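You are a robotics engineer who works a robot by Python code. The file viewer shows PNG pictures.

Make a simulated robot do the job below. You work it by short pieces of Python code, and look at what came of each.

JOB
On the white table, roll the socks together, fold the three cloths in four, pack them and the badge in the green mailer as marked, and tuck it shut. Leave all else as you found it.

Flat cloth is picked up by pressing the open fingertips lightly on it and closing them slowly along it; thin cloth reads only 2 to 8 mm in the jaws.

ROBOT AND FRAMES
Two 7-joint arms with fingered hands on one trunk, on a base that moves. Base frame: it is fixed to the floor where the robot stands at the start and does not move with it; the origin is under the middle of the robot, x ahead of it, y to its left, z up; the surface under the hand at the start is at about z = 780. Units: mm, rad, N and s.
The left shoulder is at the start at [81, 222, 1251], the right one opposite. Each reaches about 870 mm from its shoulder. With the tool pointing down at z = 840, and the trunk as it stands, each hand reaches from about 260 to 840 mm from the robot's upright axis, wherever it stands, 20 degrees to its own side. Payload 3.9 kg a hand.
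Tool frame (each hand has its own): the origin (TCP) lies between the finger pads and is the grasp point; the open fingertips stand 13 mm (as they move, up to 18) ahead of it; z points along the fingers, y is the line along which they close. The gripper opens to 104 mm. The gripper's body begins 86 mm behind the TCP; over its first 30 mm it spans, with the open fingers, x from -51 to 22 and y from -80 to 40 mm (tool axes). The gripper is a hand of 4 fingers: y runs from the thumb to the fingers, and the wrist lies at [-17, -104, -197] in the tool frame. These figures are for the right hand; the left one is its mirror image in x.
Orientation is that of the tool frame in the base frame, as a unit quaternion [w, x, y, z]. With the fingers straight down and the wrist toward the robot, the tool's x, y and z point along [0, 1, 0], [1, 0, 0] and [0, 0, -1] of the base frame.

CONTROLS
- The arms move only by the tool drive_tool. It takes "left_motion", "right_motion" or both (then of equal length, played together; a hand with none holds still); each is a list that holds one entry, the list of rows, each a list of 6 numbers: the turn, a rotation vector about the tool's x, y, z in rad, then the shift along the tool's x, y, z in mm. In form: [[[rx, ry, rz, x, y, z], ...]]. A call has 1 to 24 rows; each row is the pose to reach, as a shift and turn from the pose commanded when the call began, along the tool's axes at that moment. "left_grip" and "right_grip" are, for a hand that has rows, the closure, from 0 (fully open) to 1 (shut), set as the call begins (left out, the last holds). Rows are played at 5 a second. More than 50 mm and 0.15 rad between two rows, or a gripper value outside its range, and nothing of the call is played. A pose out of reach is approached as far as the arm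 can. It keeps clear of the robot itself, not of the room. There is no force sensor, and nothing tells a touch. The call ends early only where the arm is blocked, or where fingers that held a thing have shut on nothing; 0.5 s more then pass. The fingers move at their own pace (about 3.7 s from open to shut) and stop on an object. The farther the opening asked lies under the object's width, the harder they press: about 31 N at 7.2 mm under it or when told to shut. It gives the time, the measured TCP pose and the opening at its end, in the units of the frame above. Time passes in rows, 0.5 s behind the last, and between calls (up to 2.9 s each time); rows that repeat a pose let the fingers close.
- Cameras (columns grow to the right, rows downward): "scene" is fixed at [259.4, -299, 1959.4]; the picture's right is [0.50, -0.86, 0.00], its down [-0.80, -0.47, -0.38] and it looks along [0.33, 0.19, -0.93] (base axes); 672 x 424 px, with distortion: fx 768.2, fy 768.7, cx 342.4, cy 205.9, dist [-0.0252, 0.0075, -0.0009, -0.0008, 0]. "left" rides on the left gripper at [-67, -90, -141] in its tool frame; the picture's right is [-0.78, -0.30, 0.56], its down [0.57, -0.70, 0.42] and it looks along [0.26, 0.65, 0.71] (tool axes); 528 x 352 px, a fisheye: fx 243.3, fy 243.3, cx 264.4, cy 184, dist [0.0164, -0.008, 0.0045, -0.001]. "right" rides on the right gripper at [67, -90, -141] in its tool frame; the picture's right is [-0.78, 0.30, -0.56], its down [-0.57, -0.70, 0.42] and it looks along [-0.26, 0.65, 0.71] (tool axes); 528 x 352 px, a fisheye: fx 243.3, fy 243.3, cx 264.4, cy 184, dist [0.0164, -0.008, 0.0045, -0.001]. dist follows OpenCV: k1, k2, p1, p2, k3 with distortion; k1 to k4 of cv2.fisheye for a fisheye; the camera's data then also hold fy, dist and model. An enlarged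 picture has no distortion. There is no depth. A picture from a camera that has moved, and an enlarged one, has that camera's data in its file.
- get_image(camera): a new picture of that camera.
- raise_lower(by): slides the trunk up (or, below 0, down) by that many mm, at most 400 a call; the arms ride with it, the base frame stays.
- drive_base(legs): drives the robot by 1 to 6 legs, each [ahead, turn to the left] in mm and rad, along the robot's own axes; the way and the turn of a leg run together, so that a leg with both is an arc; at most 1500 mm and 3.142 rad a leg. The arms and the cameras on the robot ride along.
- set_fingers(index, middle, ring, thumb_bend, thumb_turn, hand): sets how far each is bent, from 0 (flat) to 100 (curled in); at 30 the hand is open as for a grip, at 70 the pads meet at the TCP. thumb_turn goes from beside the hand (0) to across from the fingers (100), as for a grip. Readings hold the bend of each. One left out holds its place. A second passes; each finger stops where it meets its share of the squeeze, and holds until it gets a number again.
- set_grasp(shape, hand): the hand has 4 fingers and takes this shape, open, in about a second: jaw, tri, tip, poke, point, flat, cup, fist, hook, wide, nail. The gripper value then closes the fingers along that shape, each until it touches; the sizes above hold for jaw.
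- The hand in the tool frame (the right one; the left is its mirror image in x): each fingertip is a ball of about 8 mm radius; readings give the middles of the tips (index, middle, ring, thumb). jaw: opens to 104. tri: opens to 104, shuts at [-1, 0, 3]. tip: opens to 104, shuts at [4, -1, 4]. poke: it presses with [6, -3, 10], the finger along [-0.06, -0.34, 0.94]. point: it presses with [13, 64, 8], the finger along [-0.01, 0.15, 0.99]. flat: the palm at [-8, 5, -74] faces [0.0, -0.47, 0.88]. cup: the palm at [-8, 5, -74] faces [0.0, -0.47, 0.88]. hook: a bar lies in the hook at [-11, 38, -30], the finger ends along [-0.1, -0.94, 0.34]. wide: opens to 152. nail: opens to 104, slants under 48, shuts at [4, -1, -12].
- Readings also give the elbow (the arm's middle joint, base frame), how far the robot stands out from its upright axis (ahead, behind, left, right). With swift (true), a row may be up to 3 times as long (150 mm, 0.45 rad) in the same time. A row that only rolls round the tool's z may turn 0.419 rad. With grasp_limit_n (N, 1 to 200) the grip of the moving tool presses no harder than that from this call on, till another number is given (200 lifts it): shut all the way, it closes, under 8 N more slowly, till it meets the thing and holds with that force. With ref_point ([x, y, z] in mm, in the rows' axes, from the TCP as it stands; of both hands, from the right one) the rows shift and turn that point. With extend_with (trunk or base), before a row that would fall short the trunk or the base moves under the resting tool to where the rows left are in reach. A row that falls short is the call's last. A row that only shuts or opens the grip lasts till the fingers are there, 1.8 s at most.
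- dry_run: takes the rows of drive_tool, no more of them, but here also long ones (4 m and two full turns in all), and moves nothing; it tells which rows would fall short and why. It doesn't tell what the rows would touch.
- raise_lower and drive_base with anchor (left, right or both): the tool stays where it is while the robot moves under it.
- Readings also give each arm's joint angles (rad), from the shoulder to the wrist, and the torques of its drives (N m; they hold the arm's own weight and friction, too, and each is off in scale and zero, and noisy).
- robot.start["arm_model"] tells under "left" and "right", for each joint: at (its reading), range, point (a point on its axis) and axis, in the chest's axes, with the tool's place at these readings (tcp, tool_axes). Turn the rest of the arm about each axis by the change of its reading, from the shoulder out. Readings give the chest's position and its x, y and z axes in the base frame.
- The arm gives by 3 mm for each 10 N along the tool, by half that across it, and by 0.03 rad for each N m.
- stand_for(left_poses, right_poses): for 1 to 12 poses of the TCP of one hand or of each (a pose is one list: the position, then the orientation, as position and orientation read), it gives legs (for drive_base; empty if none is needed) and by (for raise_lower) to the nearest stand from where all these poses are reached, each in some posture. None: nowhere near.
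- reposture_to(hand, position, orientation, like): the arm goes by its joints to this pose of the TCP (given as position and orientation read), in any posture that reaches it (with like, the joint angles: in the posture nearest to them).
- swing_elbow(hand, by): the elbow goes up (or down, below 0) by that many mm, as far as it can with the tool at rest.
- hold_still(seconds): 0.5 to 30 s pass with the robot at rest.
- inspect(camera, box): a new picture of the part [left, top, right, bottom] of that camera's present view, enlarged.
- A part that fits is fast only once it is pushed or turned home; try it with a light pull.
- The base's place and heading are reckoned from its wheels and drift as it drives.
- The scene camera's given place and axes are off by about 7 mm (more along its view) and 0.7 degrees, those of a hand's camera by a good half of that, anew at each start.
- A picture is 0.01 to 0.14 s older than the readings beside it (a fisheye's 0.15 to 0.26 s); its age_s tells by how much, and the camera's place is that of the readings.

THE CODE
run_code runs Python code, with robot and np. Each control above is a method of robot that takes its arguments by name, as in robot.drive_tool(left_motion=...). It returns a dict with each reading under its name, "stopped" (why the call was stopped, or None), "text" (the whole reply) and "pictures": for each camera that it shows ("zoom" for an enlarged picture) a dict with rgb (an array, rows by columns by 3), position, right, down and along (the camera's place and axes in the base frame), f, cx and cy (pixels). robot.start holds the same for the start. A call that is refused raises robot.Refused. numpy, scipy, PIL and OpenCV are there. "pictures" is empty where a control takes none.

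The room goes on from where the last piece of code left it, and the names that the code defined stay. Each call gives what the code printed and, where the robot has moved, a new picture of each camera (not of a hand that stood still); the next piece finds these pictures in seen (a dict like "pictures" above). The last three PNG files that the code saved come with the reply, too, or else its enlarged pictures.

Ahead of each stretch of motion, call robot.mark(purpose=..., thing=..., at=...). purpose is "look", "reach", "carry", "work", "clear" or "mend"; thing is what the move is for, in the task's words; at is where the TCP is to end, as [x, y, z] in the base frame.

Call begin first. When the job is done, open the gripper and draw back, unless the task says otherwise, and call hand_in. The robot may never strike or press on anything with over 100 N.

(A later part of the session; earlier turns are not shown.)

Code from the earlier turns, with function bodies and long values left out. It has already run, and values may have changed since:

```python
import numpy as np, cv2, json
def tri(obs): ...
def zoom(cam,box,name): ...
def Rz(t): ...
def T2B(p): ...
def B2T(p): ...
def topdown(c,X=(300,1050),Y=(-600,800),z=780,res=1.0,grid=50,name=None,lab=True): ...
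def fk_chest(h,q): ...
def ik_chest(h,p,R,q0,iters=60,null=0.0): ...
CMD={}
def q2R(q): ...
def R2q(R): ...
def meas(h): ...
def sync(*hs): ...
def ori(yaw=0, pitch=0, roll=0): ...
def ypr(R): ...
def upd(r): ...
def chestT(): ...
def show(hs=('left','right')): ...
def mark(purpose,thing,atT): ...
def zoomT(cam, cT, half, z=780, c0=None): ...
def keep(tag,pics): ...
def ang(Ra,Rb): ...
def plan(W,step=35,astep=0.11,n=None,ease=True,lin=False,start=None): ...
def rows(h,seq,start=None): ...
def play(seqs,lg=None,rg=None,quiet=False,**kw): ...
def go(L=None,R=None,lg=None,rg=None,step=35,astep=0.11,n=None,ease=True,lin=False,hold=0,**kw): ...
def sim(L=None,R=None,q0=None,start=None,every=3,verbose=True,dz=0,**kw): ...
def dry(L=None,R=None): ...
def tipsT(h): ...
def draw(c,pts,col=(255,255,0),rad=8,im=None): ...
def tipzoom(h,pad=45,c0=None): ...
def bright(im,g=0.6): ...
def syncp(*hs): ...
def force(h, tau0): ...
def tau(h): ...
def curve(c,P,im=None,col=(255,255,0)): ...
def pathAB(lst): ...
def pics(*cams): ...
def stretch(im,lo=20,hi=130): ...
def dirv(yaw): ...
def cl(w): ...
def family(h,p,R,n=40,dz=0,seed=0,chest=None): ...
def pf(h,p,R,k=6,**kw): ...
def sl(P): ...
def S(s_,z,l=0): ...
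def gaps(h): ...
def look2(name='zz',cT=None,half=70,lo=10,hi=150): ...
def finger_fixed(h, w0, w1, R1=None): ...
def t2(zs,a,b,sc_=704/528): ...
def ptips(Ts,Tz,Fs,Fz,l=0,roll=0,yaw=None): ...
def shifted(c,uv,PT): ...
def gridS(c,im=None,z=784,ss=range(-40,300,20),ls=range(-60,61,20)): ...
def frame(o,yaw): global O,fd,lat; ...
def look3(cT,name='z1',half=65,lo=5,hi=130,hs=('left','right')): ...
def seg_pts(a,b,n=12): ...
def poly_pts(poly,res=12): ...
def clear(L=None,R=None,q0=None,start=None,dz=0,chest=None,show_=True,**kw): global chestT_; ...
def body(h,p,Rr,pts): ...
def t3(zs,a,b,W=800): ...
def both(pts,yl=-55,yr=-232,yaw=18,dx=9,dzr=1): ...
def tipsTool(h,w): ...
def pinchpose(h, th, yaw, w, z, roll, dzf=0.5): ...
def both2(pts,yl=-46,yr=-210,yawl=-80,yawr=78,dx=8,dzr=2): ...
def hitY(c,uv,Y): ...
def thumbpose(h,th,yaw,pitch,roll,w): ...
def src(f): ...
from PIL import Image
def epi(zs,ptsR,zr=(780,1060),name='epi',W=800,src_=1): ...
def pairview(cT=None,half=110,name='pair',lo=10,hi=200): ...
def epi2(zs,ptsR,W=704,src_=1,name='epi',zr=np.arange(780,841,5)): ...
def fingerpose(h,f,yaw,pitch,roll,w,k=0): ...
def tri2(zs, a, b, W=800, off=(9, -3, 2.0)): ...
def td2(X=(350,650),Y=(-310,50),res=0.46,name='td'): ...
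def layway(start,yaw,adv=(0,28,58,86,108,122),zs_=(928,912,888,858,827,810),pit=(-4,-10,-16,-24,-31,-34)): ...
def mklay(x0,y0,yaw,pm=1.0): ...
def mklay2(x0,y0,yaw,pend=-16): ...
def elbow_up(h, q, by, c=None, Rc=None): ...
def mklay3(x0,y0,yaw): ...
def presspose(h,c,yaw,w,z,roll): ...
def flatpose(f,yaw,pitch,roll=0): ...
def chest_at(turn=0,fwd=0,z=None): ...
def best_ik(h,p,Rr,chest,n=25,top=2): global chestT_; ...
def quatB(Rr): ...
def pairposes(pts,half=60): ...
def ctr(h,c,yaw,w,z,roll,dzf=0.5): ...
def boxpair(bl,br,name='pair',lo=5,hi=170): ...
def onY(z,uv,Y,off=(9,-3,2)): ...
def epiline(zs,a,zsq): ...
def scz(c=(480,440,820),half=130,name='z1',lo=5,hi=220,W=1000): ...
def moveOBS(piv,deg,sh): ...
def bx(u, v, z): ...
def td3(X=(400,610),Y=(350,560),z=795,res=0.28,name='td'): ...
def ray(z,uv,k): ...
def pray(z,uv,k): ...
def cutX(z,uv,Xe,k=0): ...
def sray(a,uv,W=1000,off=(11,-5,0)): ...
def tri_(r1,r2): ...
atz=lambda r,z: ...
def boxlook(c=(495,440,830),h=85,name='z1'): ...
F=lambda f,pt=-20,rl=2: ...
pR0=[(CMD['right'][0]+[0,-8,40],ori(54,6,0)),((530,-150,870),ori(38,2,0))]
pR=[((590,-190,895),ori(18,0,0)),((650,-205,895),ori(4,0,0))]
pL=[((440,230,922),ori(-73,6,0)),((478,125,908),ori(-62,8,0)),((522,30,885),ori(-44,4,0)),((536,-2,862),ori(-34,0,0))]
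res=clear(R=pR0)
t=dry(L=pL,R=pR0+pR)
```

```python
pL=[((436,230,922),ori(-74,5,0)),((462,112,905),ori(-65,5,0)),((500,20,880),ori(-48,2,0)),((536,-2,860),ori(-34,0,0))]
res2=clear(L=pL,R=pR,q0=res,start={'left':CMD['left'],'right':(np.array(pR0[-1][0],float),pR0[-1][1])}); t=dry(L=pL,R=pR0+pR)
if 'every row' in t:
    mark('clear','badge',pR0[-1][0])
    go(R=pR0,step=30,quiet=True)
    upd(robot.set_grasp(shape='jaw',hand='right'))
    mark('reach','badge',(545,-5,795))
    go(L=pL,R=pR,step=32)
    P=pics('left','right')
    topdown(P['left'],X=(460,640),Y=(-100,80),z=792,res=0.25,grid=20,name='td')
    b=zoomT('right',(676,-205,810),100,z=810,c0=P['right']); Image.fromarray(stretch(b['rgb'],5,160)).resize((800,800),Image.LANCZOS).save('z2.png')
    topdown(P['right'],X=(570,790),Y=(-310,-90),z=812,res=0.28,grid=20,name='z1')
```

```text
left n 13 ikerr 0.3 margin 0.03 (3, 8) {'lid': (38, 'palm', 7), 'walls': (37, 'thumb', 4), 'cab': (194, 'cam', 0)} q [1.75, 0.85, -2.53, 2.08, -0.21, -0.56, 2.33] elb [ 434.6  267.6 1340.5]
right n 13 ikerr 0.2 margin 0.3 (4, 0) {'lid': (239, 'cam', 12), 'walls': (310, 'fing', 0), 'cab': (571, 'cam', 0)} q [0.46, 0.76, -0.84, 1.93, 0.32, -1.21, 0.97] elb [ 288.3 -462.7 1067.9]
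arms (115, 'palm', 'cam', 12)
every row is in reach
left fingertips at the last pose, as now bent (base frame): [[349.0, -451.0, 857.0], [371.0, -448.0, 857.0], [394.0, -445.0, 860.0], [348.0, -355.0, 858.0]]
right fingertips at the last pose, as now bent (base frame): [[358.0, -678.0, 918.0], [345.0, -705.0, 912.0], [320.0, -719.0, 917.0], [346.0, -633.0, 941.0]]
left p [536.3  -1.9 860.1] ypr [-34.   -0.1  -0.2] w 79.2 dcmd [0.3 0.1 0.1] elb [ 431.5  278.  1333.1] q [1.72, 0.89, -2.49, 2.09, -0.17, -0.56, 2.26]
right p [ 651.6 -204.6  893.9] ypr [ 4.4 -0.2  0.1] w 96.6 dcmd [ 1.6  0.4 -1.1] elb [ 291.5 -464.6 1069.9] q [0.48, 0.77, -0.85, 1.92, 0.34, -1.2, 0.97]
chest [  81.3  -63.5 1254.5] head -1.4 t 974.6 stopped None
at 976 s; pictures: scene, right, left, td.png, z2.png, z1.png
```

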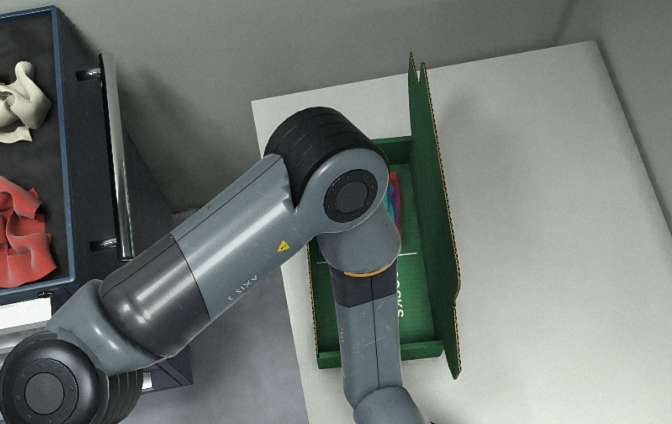

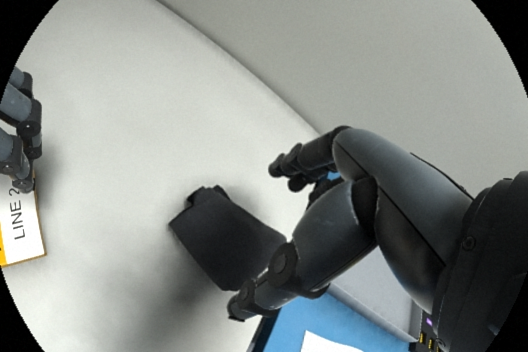

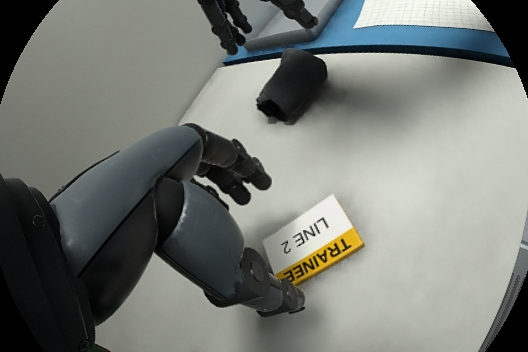

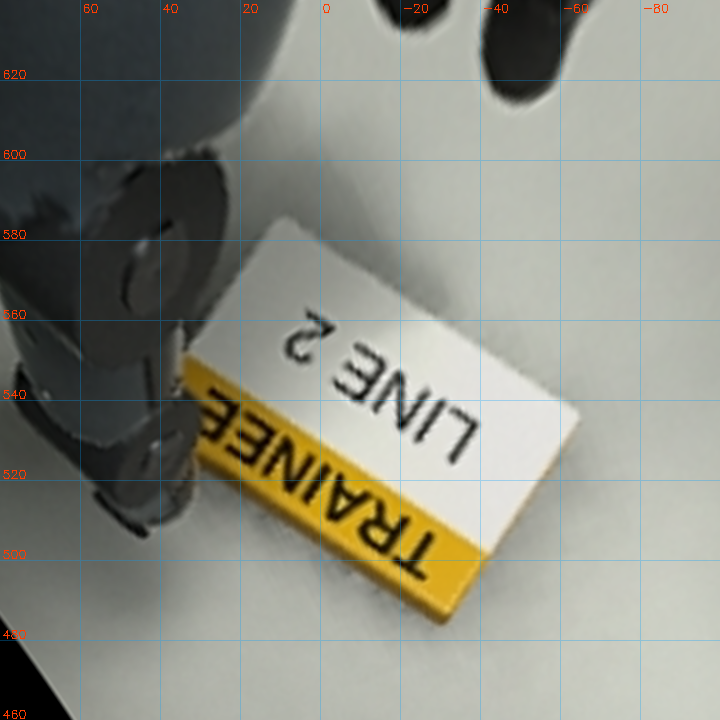

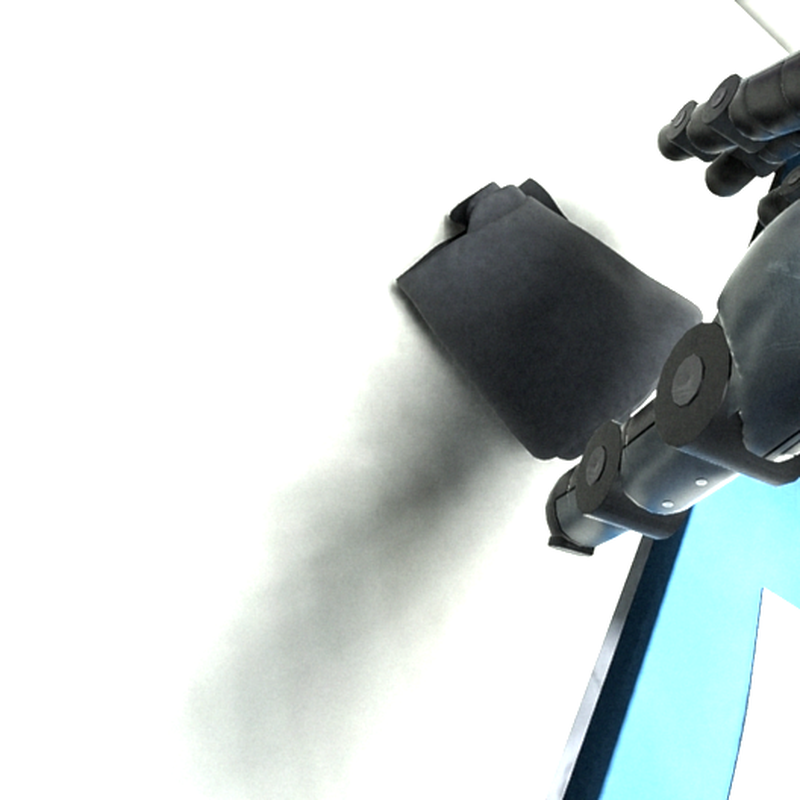

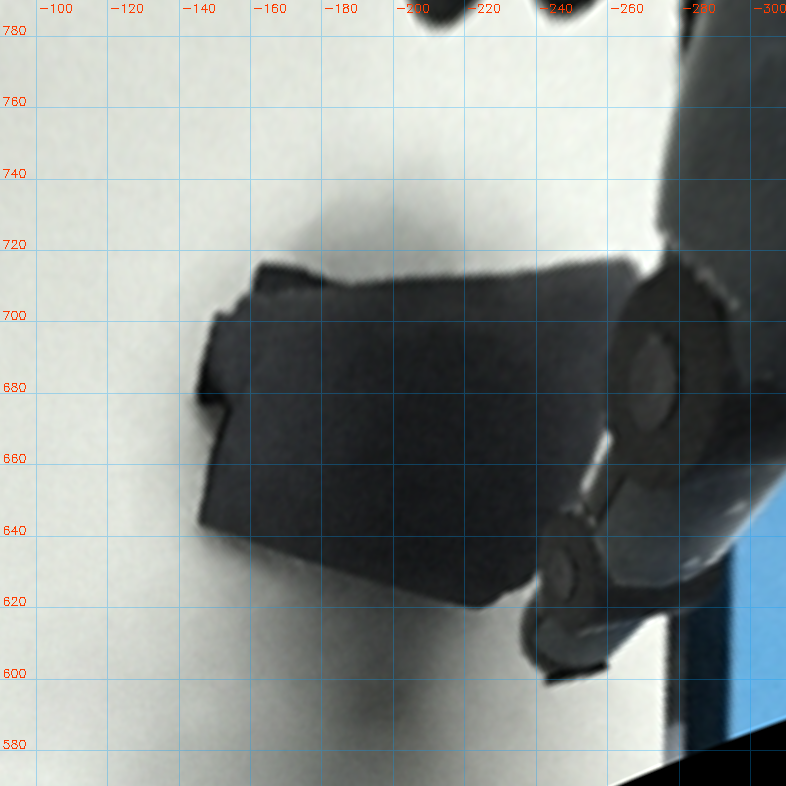

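```python
g=(np.array([536,-12,792.5]),ori(-34,0,0))
go(L=[((536,-10,820),g[1]),g],step=20)
print(tipsT('left').round(1))
go(L=[g],n=1,hold=3,lg=cl(45),grasp_limit_n=12)
print(tipsT('left').round(1))
zs=pairview((536,-11,795),half=60,lo=5,hi=210)
```

```text
left p [536.8 -11.7 793.2] ypr [-33.9  -0.1  -0.1] w 79.0 dcmd [0.8 0.3 0.7] elb [ 426.   298.9 1240.1] q [1.35, 0.87, -2.24, 1.92, -0.14, -0.61, 2.02]
chest [  81.   -63.3 1254.9] head -1.4 t 979.0 stopped None
[[570.3 -46.7 789.2]
 [582.4 -28.6 789.4]
 [595.4  -9.8 791.7]
 [496.6  15.3 790. ]]
left p [536.5 -12.1 793.4] ypr [-33.9  -0.   -0.2] w 53.8 dcmd [ 0.5 -0.1  0.9] elb [ 426.   298.9 1240.1] q [1.35, 0.87, -2.24, 1.93, -0.14, -0.61, 2.02]
chest [  81.1  -63.6 1254.8] head -1.4 t 980.6 stopped None
[[558.5 -38.7 790.1]
 [570.4 -22.1 790.1]
 [584.   -4.2 793.2]
 [505.    9.2 790. ]]
at 981 s; pictures: scene, left, pair.png
```

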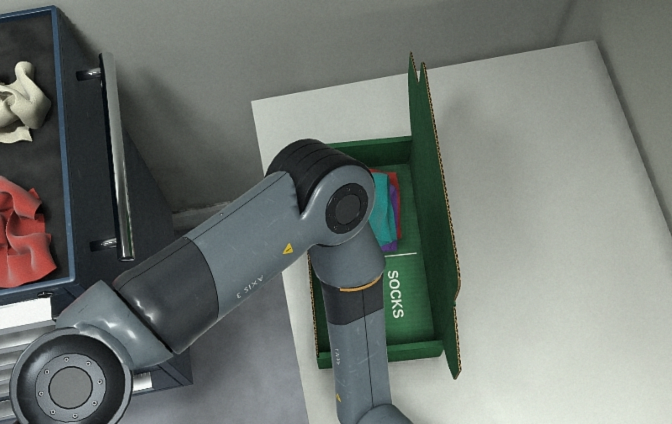

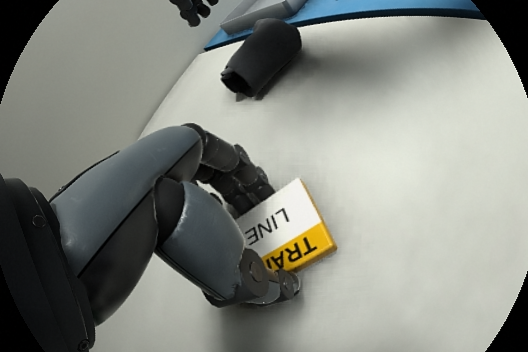

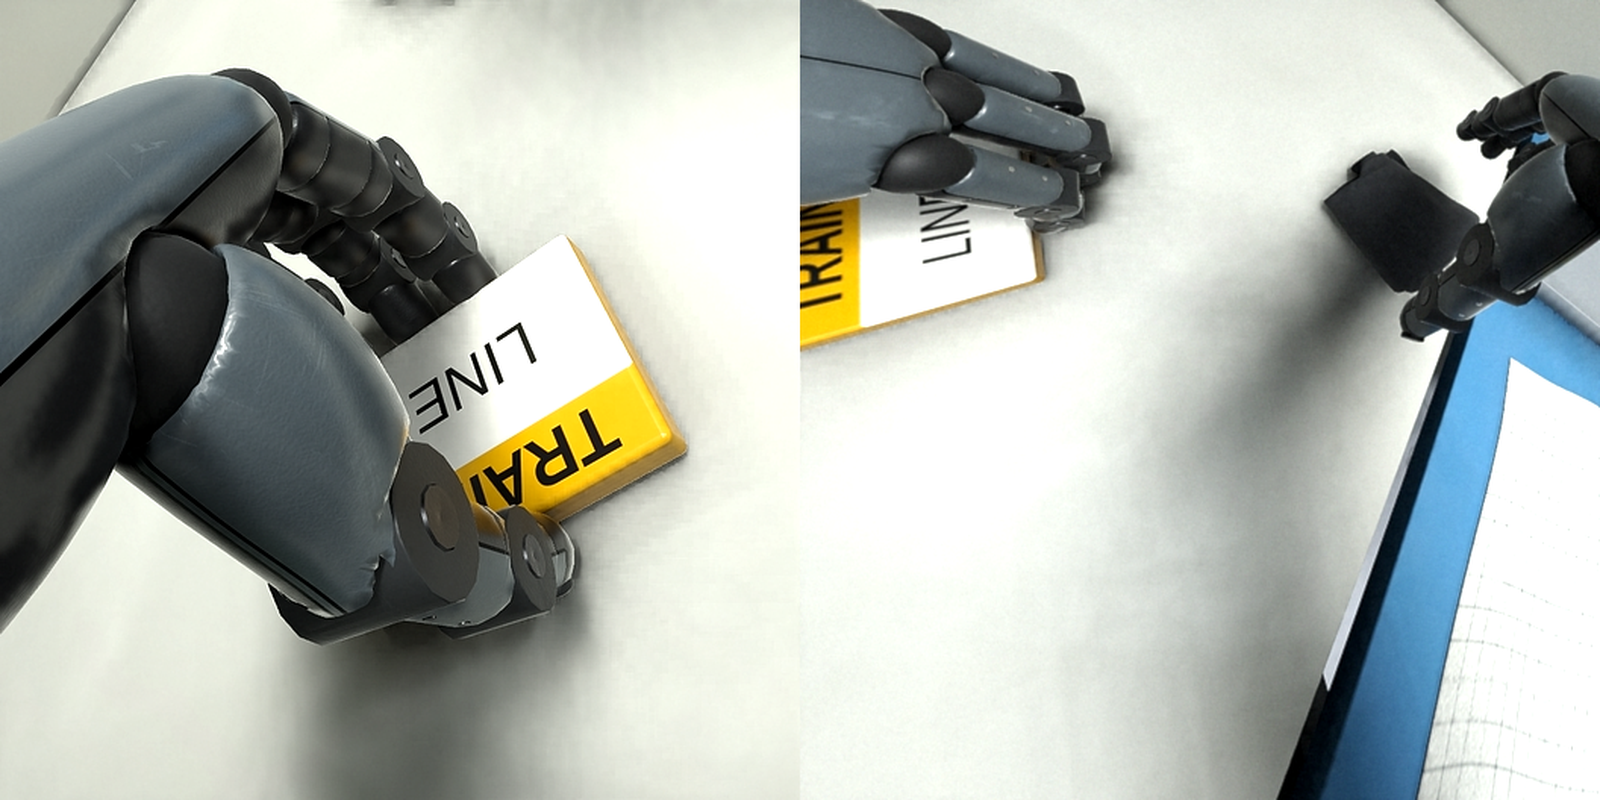

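```python
pL=[((530,-8,835),ori(-37,0,0)),((498,22,882),ori(-50,2,0)),((462,112,908),ori(-66,5,0)),((452,230,915),ori(-78,4,1)),((468,350,905),ori(-88,0,3)),((484,435,880),ori(-92,-2,3)),((486,446,855),ori(-93,-2,3))]
res=clear(L=pL); t=dry(L=pL)
```

```text
left n 18 ikerr 0.2 margin 0.21 (3, 3) {'lid': (33, 'wrist', 17), 'walls': (32, 'thumb', 8), 'cab': (223, 'cam', 10)} q [0.95, 1.61, -1.95, 1.22, -0.27, 1.12, 0.59] elb [ 256.2  432.9 1278.1]
arms (122, 'palm', 'cam', 1)
every row is in reach
left fingertips at the last pose, as now bent (base frame): [[624.0, -81.0, 849.0], [637.0, -98.0, 850.0], [649.0, -116.0, 855.0], [686.0, -45.0, 853.0]]
at 984 s; pictures: scene
```

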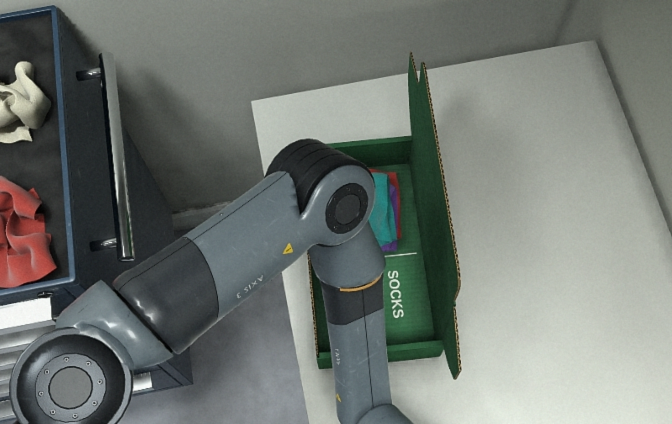

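```python
mark('carry','badge',(487,446,832))
go(L=pL,step=32)
a=scz((500,450,820),105,name='z1',lo=5,hi=200)
zl=zoomT('left',(490,450,825),90,z=825)
Image.fromarray(stretch(zl['rgb'],0,130)).resize((900,900),Image.LANCZOS).save('z2.png')
```

```text
left p [485.4 446.4 854.4] ypr [-93.   -1.8   2.9] w 53.9 dcmd [-0.6  0.4 -0.6] elb [ 258.2  432.5 1279. ] q [0.97, 1.6, -1.98, 1.21, -0.25, 1.12, 0.58]
chest [  80.8  -63.5 1254.8] head -1.4 t 988.2 stopped None
at 990 s; pictures: scene, left, z1.png, z2.png
```

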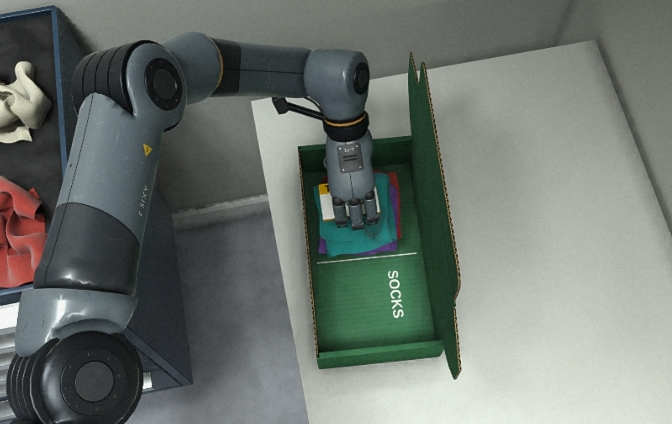

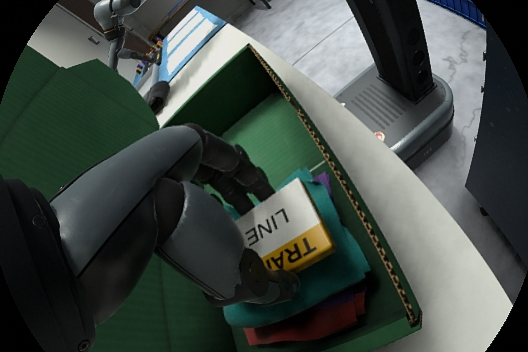

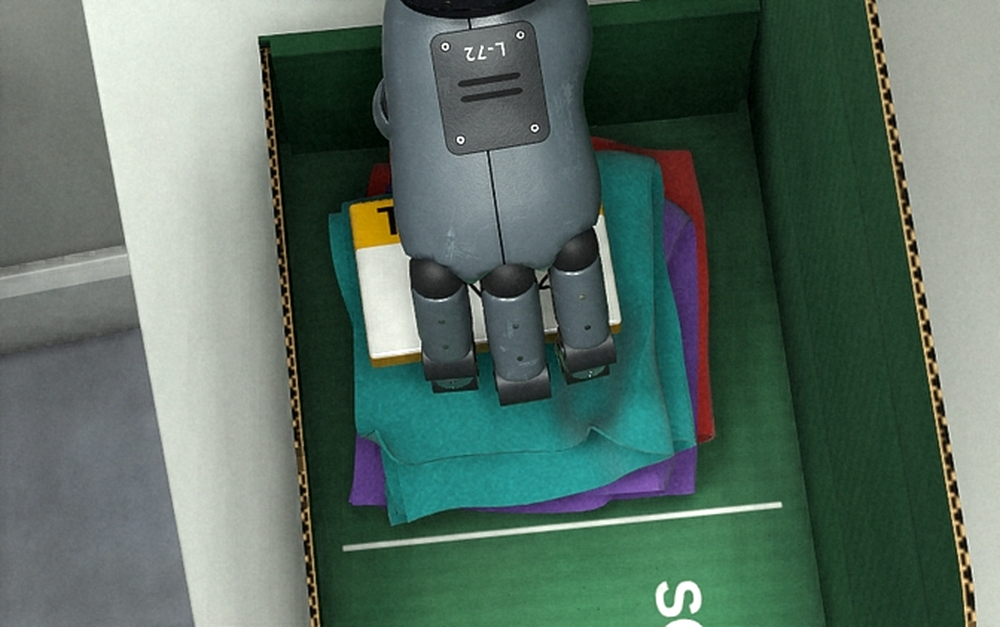

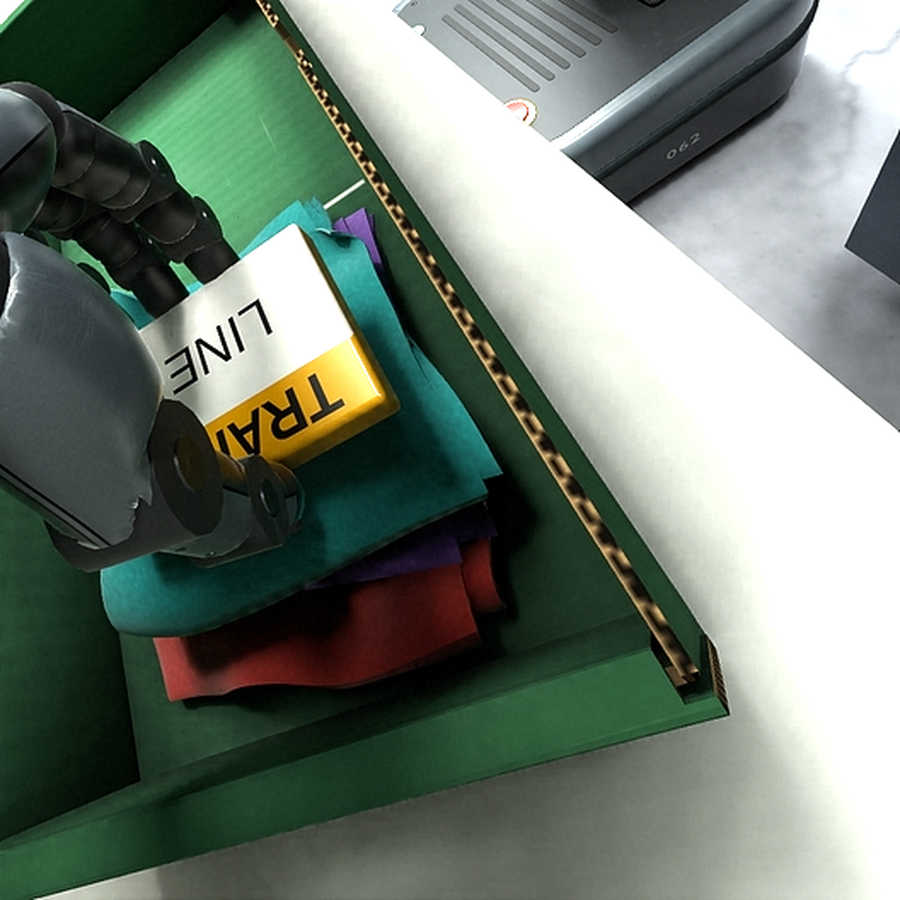

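```python
go(L=[((488,446,827),ori(-93,1,3))],step=10)
mark('clear','badge',(480,452,900))
go(L=[CMD['left']],n=1,hold=2,lg=cl(70),quiet=True)
pL=[((486,447,865),ori(-92,0,3)),((470,462,925),ori(-84,0,3))]
clear(L=pL)
go(L=pL,step=24)
a=scz((500,450,820),105,name='z1',lo=5,hi=200)
zl=zoomT('left',(490,450,825),90,z=825)
Image.fromarray(stretch(zl['rgb'],0,130)).resize((900,900),Image.LANCZOS).save('z2.png')
```

```text
left p [487.6 445.4 825.8] ypr [-93.    1.2   3. ] w 53.7 dcmd [-0.4 -0.6 -1.2] elb [ 271.8  428.5 1251. ] q [0.88, 1.5, -1.97, 1.09, -0.15, 1.17, 0.51]
chest [  81.4  -63.1 1254.8] head -1.4 t 992.6 stopped None
left n 4 ikerr 0.0 margin 0.6 (3, 0) {'lid': (34, 'wrist', 0), 'walls': (37, 'thumb', 0), 'cab': (243, 'cam', 0)} q [1.03, 1.82, -1.95, 1.35, -0.27, 1.17, 0.72] elb [ 211.8  437.6 1319.3]
arms (472, 'upper', 'upper', 0)
left p [469.7 462.6 924.2] ypr [-84.2   0.2   3. ] w 70.0 dcmd [-0.3  0.6 -0.8] elb [ 212.6  436.8 1319.1] q [1.06, 1.82, -1.98, 1.35, -0.26, 1.17, 0.71]
chest [  81.5  -63.1 1254.4] head -1.4 t 996.0 stopped None
at 997 s; pictures: scene, left, z1.png, z2.png
```

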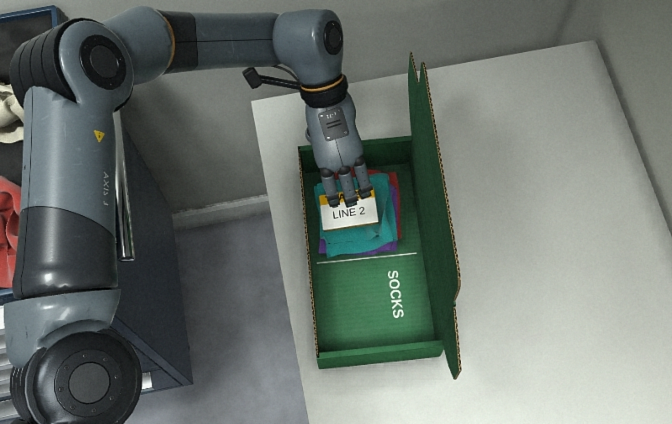

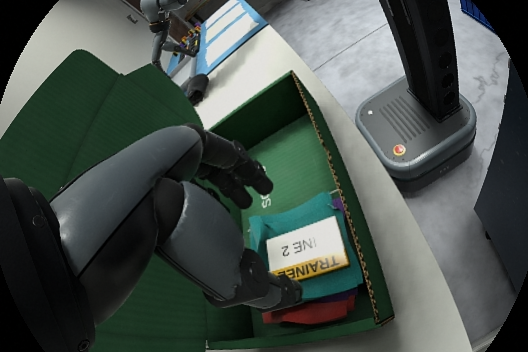

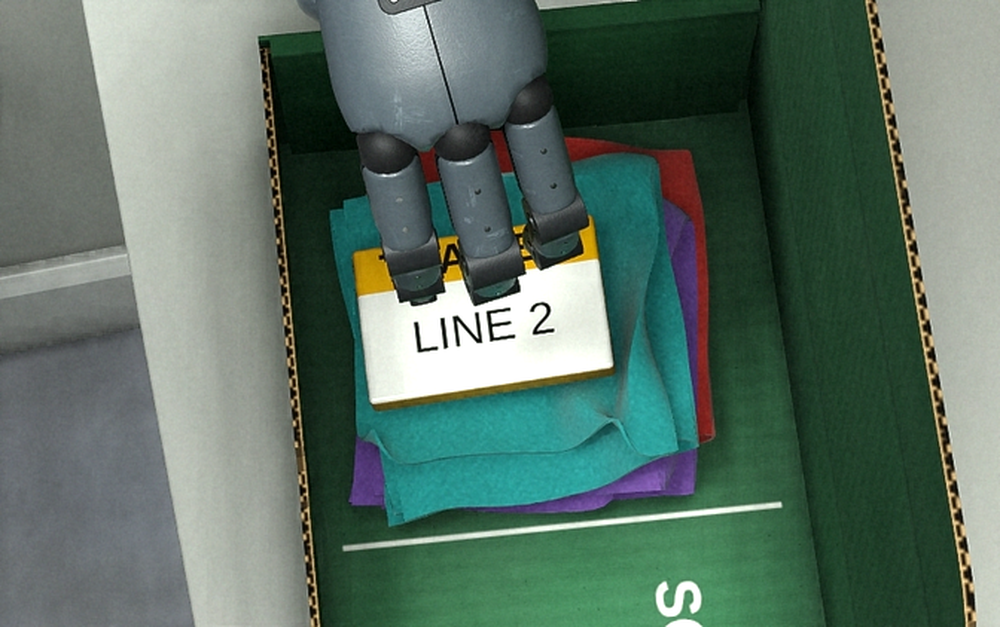

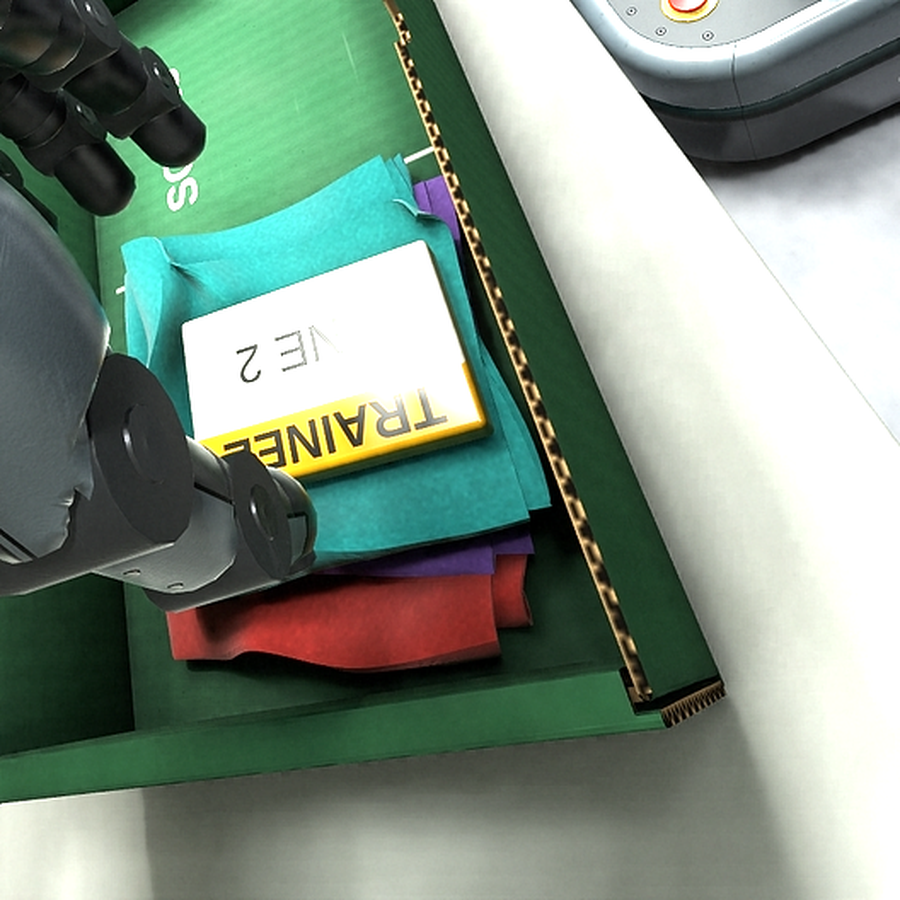

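```python
gS=(np.array([667,-198,803.]),ori(-4,0,0))
pG=[((664,-199,860),ori(-2,0,0)),gS]
pC=[((660,-185,880),ori(0,0,0)),((590,-90,935),ori(28,4,0)),((490,60,950),ori(58,8,0)),((462,200,945),ori(68,14,0)),((478,310,915),ori(70,20,0))]
pP=[((487,345,868),ori(72,20,0)),((487,318,832),ori(76,10,0)),((486,294,805),ori(80,2,0))]
pLw=[((420,500,935),ori(-70,4,0))]
clear(R=pG)
res=clear(R=pG+pC); t=dry(R=pG+pC)
res=clear(R=pG+pC+pP); t=dry(R=pG+pC+pP)
res=clear(R=pG+pC+pP,L=pLw)
```

```text
right n 4 ikerr 0.0 margin 0.65 (4, 0) {'lid': (221, 'cam', 2), 'walls': (297, 'cam', 3), 'cab': (635, 'cam', 3)} q [0.45, 0.6, -0.94, 1.62, 0.14, -1.09, 1.14] elb [ 291.4 -423.7 1039.2]
arms (465, 'upper', 'upper', 3)
right n 23 ikerr 0.0 margin 0.23 (2, 22) {'lid': (20, 'fing', 16), 'walls': (59, 'thumb', 19), 'cab': (264, 'cam', 22)} q [0.83, -0.17, -1.34, 1.3, 0.3, -0.64, 0.54] elb [ 348.7 -188.9 1061.3]
arms (71, 'fing', 'fing', 22)
every row is in reach
right fingertips at the last pose, as now bent (base frame): [[596.0, -120.0, 932.0], [605.0, -141.0, 931.0], [613.0, -164.0, 934.0], [495.0, -172.0, 893.0]]
right n 28 ikerr 0.1 margin 0.04 (2, 27) {'lid': (18, 'wrist', 27), 'walls': (24, 'thumb', 27), 'cab': (247, 'cam', 23)} q [1.09, -0.37, -1.53, 0.81, 1.04, -0.58, 0.07] elb [ 353.8 -124.8 1113.8]
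arms (51, 'fing', 'fing', 23)
right hand would fall short: row 8, 9, 10 (row 8: the arm would meet the robot's body; short by 14.0 mm and 0.0 rad; the last pose is in reach with the trunk moved by -100.0 mm; with extend_with the robot looks for a place from which the rows are in reach)
right fingertips at the last pose, as now bent (base frame): [[585.0, -127.0, 804.0], [598.0, -146.0, 803.0], [611.0, -167.0, 806.0], [490.0, -199.0, 801.0]]
left n 28 ikerr 0.0 margin 0.52 (3, 27) {'lid': (59, 'wrist', 0), 'walls': (53, 'thumb', 21), 'cab': (195, 'cam', 27)} q [0.99, 1.92, -2.05, 1.35, -0.08, 1.2, 0.72] elb [ 182.7  437.4 1331.8]
right n 28 ikerr 0.1 margin 0.04 (2, 27) {'lid': (18, 'wrist', 27), 'walls': (24, 'thumb', 27), 'cab': (247, 'cam', 23)} q [1.09, -0.37, -1.53, 0.81, 1.04, -0.58, 0.07] elb [ 353.8 -124.8 1113.8]
arms (97, 'fing', 'fing', 23)
at 1000 s; pictures: scene
```

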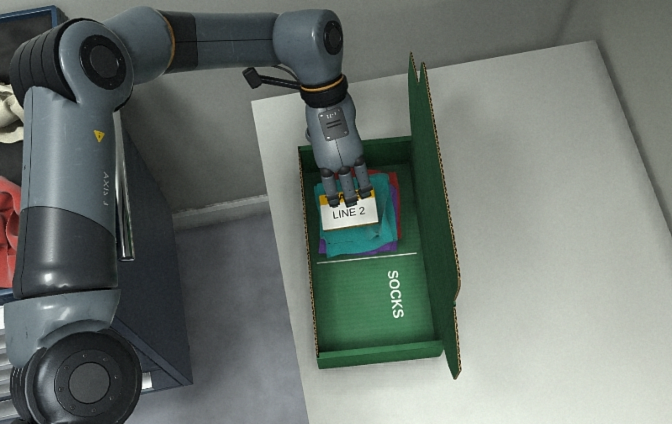

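```python
DZ=88
pLw=[((445,490,985),ori(-78,2,2)),((415,520,1050),ori(-66,4,0))]
pR1=[((667,-198,803+DZ),ori(-4,0,0))]
res=clear(L=pLw,R=pR1)
st={'left':(np.array([415,520,1050.-DZ]),pLw[-1][1]),'right':gS}
clear(L=[st['left']],R=pC+pP,q0=res,start=st,dz=-DZ)
```

```text
left n 6 ikerr 0.3 margin 0.43 (2, 5) {'lid': (65, 'wrist', 0), 'walls': (73, 'thumb', 0), 'cab': (245, 'cam', 0)} q [1.12, 2.13, -1.92, 1.36, -0.26, 1.39, 0.97] elb [ 134.4  425.8 1361.2]
right n 6 ikerr 0.1 margin 0.59 (4, 0) {'lid': (220, 'cam', 5), 'walls': (329, 'cam', 5), 'cab': (642, 'cam', 0)} q [0.51, 0.68, -0.86, 1.84, 0.26, -1.29, 1.09] elb [ 304.4 -441.9 1060.8]
arms (466, 'upper', 'upper', 5)
left n 26 ikerr 0.3 margin 0.43 (2, 0) {'lid': (111, 'fing', 0), 'walls': (81, 'thumb', 0), 'cab': (207, 'cam', 25)} q [1.12, 2.13, -1.92, 1.36, -0.26, 1.39, 0.97] elb [ 134.4  425.8 1273.2]
right n 26 ikerr 0.0 margin 0.15 (2, 22) {'lid': (18, 'wrist', 25), 'walls': (24, 'thumb', 25), 'cab': (246, 'cam', 21)} q [1.14, -0.23, -1.36, 1.12, 0.93, -0.8, 0.19] elb [ 384.  -153.4 1039.5]
arms (132, 'fing', 'fing', 21)
at 1000 s; pictures: none, as the robot has not moved
```

```python
DZ=100
mark('reach','socks',(667,-198,803))
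pLw=[((445,490,985),ori(-78,2,2)),((415,520,1055),ori(-66,4,0))]
pR1=[((668,-198,803+DZ),ori(-4,0,0))]
go(L=pLw,R=pR1,rg=0.0,step=30,grasp_limit_n=12)
print(tipsT('right').round(0).tolist())
P=pics('right'); topdown(P['right'],X=(570,790),Y=(-310,-90),z=812,res=0.28,grid=20,name='z1')
```

```text
left p [ 414.2  520.9 1053.8] ypr [-66.2   4.1   0.2] w 70.0 dcmd [-0.8  0.9 -1.2] elb [ 134.1  425.  1364.1] q [1.07, 2.13, -1.87, 1.36, -0.25, 1.4, 0.96]
right p [ 669.2 -197.6  902. ] ypr [-3.9 -0.1  0.1] w 96.6 dcmd [ 1.2  0.4 -1. ] elb [ 307.  -442.4 1063. ] q [0.52, 0.68, -0.85, 1.85, 0.28, -1.31, 1.08]
chest [  81.1  -63.2 1254.4] head -1.4 t 1001.7 stopped None
[[729.0, -190.0, 899.0], [729.0, -213.0, 898.0], [727.0, -237.0, 901.0], [609.0, -193.0, 901.0]]
at 1002 s; pictures: scene, right, left, z1.png
```

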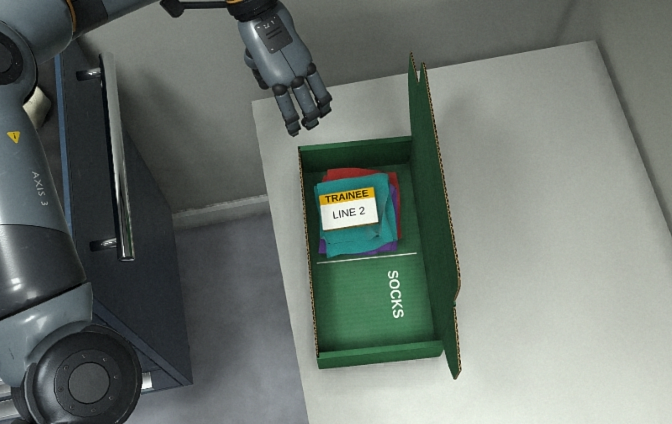

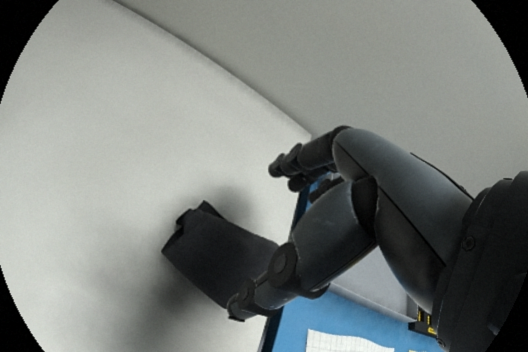

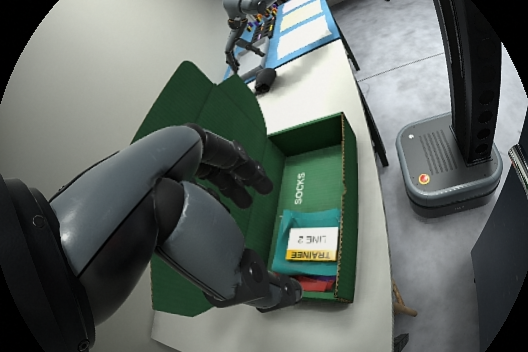

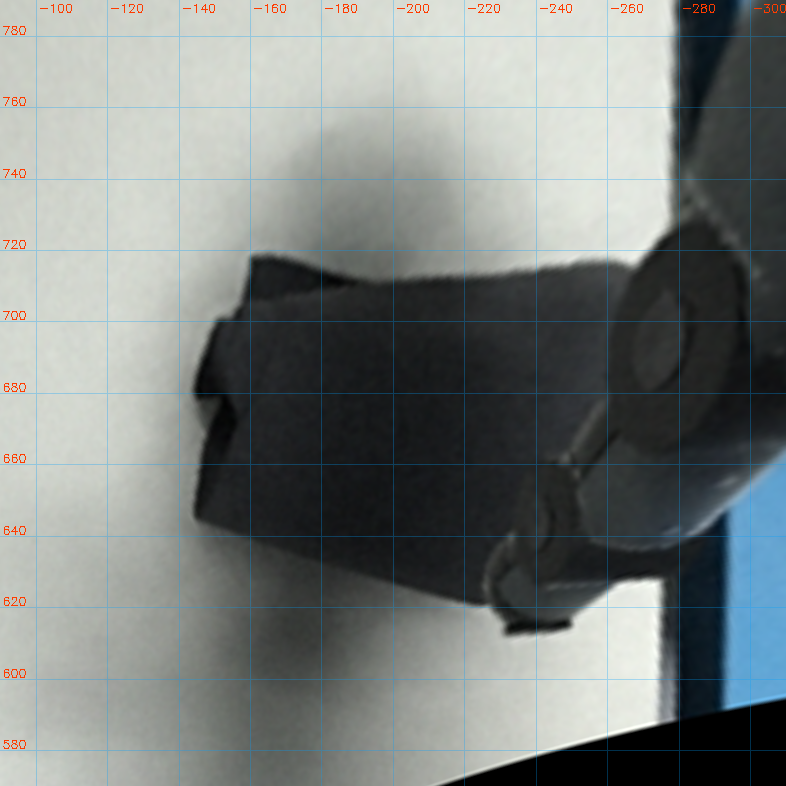

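```python
show()
import inspect as _i
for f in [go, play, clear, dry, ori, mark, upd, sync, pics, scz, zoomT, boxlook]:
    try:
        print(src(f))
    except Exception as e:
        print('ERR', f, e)
```

```text
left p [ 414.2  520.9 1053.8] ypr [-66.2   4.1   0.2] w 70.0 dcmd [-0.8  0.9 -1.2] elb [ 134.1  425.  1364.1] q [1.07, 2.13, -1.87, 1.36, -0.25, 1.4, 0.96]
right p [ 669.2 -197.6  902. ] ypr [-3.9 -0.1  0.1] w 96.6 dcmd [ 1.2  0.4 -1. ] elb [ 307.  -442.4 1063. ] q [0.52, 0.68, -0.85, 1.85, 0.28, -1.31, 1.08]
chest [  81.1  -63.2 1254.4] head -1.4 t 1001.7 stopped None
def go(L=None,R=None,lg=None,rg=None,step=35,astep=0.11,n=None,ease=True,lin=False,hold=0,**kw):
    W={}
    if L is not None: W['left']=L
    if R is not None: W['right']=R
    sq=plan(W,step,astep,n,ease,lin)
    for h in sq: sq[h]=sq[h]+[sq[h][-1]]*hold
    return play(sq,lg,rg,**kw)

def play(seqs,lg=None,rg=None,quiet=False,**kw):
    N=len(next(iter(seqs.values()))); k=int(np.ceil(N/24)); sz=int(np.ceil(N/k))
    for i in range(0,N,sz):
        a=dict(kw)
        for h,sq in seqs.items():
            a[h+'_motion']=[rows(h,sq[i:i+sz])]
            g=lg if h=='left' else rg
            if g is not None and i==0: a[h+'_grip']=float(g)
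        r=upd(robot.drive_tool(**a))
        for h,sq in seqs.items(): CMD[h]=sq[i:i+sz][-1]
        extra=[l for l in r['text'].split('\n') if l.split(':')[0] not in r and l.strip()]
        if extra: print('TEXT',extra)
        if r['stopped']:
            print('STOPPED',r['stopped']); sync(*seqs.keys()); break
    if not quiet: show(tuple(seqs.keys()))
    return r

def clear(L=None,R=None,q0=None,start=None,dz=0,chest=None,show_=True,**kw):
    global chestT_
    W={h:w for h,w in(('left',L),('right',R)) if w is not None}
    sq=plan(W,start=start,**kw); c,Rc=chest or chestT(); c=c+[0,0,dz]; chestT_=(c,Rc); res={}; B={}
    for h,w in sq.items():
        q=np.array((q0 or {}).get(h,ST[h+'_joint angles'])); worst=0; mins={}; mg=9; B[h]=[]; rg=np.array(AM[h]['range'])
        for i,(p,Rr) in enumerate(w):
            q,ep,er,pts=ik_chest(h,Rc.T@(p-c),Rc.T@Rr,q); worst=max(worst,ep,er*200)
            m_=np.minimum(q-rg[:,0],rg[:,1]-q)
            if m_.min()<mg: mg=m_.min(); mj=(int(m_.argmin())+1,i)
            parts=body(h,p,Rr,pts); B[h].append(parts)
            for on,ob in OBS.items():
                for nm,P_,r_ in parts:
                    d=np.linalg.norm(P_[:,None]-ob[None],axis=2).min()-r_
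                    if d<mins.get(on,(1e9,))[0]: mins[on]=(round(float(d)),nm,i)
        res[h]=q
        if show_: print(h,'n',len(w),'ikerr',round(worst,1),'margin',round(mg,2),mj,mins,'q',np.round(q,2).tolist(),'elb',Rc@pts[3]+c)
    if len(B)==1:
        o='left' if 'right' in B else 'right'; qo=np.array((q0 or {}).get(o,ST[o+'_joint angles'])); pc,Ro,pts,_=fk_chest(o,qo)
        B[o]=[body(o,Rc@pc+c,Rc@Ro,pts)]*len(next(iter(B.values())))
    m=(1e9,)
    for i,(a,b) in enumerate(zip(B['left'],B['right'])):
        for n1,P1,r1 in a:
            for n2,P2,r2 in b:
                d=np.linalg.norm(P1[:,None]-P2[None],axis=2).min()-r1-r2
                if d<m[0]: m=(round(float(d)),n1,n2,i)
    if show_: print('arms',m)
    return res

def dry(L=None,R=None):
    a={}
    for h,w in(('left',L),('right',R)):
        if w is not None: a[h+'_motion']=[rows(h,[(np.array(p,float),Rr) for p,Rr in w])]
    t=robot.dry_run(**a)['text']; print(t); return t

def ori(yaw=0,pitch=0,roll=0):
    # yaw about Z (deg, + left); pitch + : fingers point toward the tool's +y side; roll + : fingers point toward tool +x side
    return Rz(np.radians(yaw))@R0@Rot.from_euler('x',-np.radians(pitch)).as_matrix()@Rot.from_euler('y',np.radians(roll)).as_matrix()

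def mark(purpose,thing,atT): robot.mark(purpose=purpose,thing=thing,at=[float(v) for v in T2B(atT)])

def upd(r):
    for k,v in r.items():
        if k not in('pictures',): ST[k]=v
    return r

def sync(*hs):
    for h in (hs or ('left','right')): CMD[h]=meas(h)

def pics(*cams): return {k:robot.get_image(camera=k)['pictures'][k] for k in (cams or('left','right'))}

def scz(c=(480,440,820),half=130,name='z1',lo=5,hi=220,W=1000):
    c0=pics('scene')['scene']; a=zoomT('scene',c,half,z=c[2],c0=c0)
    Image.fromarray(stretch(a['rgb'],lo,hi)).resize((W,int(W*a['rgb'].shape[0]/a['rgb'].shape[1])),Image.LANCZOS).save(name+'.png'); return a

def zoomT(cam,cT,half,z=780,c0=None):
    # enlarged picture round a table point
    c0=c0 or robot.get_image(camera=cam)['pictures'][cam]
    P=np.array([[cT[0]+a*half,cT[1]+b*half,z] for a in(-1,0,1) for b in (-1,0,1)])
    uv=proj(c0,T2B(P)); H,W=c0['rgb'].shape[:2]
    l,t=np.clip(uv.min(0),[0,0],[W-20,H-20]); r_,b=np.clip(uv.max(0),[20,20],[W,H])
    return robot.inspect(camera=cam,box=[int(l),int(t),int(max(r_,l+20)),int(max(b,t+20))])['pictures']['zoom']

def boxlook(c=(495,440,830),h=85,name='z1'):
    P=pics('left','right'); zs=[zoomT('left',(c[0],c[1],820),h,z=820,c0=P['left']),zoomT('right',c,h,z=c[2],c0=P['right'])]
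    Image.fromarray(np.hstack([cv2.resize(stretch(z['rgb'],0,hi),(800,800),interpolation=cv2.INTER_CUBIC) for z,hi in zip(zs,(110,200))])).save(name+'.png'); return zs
at 1002 s; pictures: none, as the robot has not moved
```

```python
P=pics('scene','left','right')
Image.fromarray(cv2.resize(P['scene']['rgb'],None,fx=2,fy=2,interpolation=cv2.INTER_CUBIC)).save('a1.png')
Image.fromarray(cv2.resize(stretch(P['right']['rgb'],0,220),None,fx=2,fy=2,interpolation=cv2.INTER_CUBIC)).save('a2.png')
Image.fromarray(cv2.resize(stretch(P['left']['rgb'],0,160),None,fx=2,fy=2,interpolation=cv2.INTER_CUBIC)).save('a3.png')
print([(np.round(p),ypr(R)) for p,R in pC]); print([(np.round(p),ypr(R)) for p,R in pP])
```

```text
[(array([ 660, -185,  880]), array([ 0., -0.,  0.])), (array([590, -90, 935]), array([28.,  4.,  0.])), (array([490,  60, 950]), array([58.,  8., -0.])), (array([462, 200, 945]), array([68., 14.,  0.])), (array([478, 310, 915]), array([70., 20.,  0.]))]
[(array([487, 345, 868]), array([72., 20.,  0.])), (array([487, 318, 832]), array([76., 10.,  0.])), (array([486, 294, 805]), array([80.,  2.,  0.]))]
at 1004 s; pictures: a1.png, a2.png, a3.png
```

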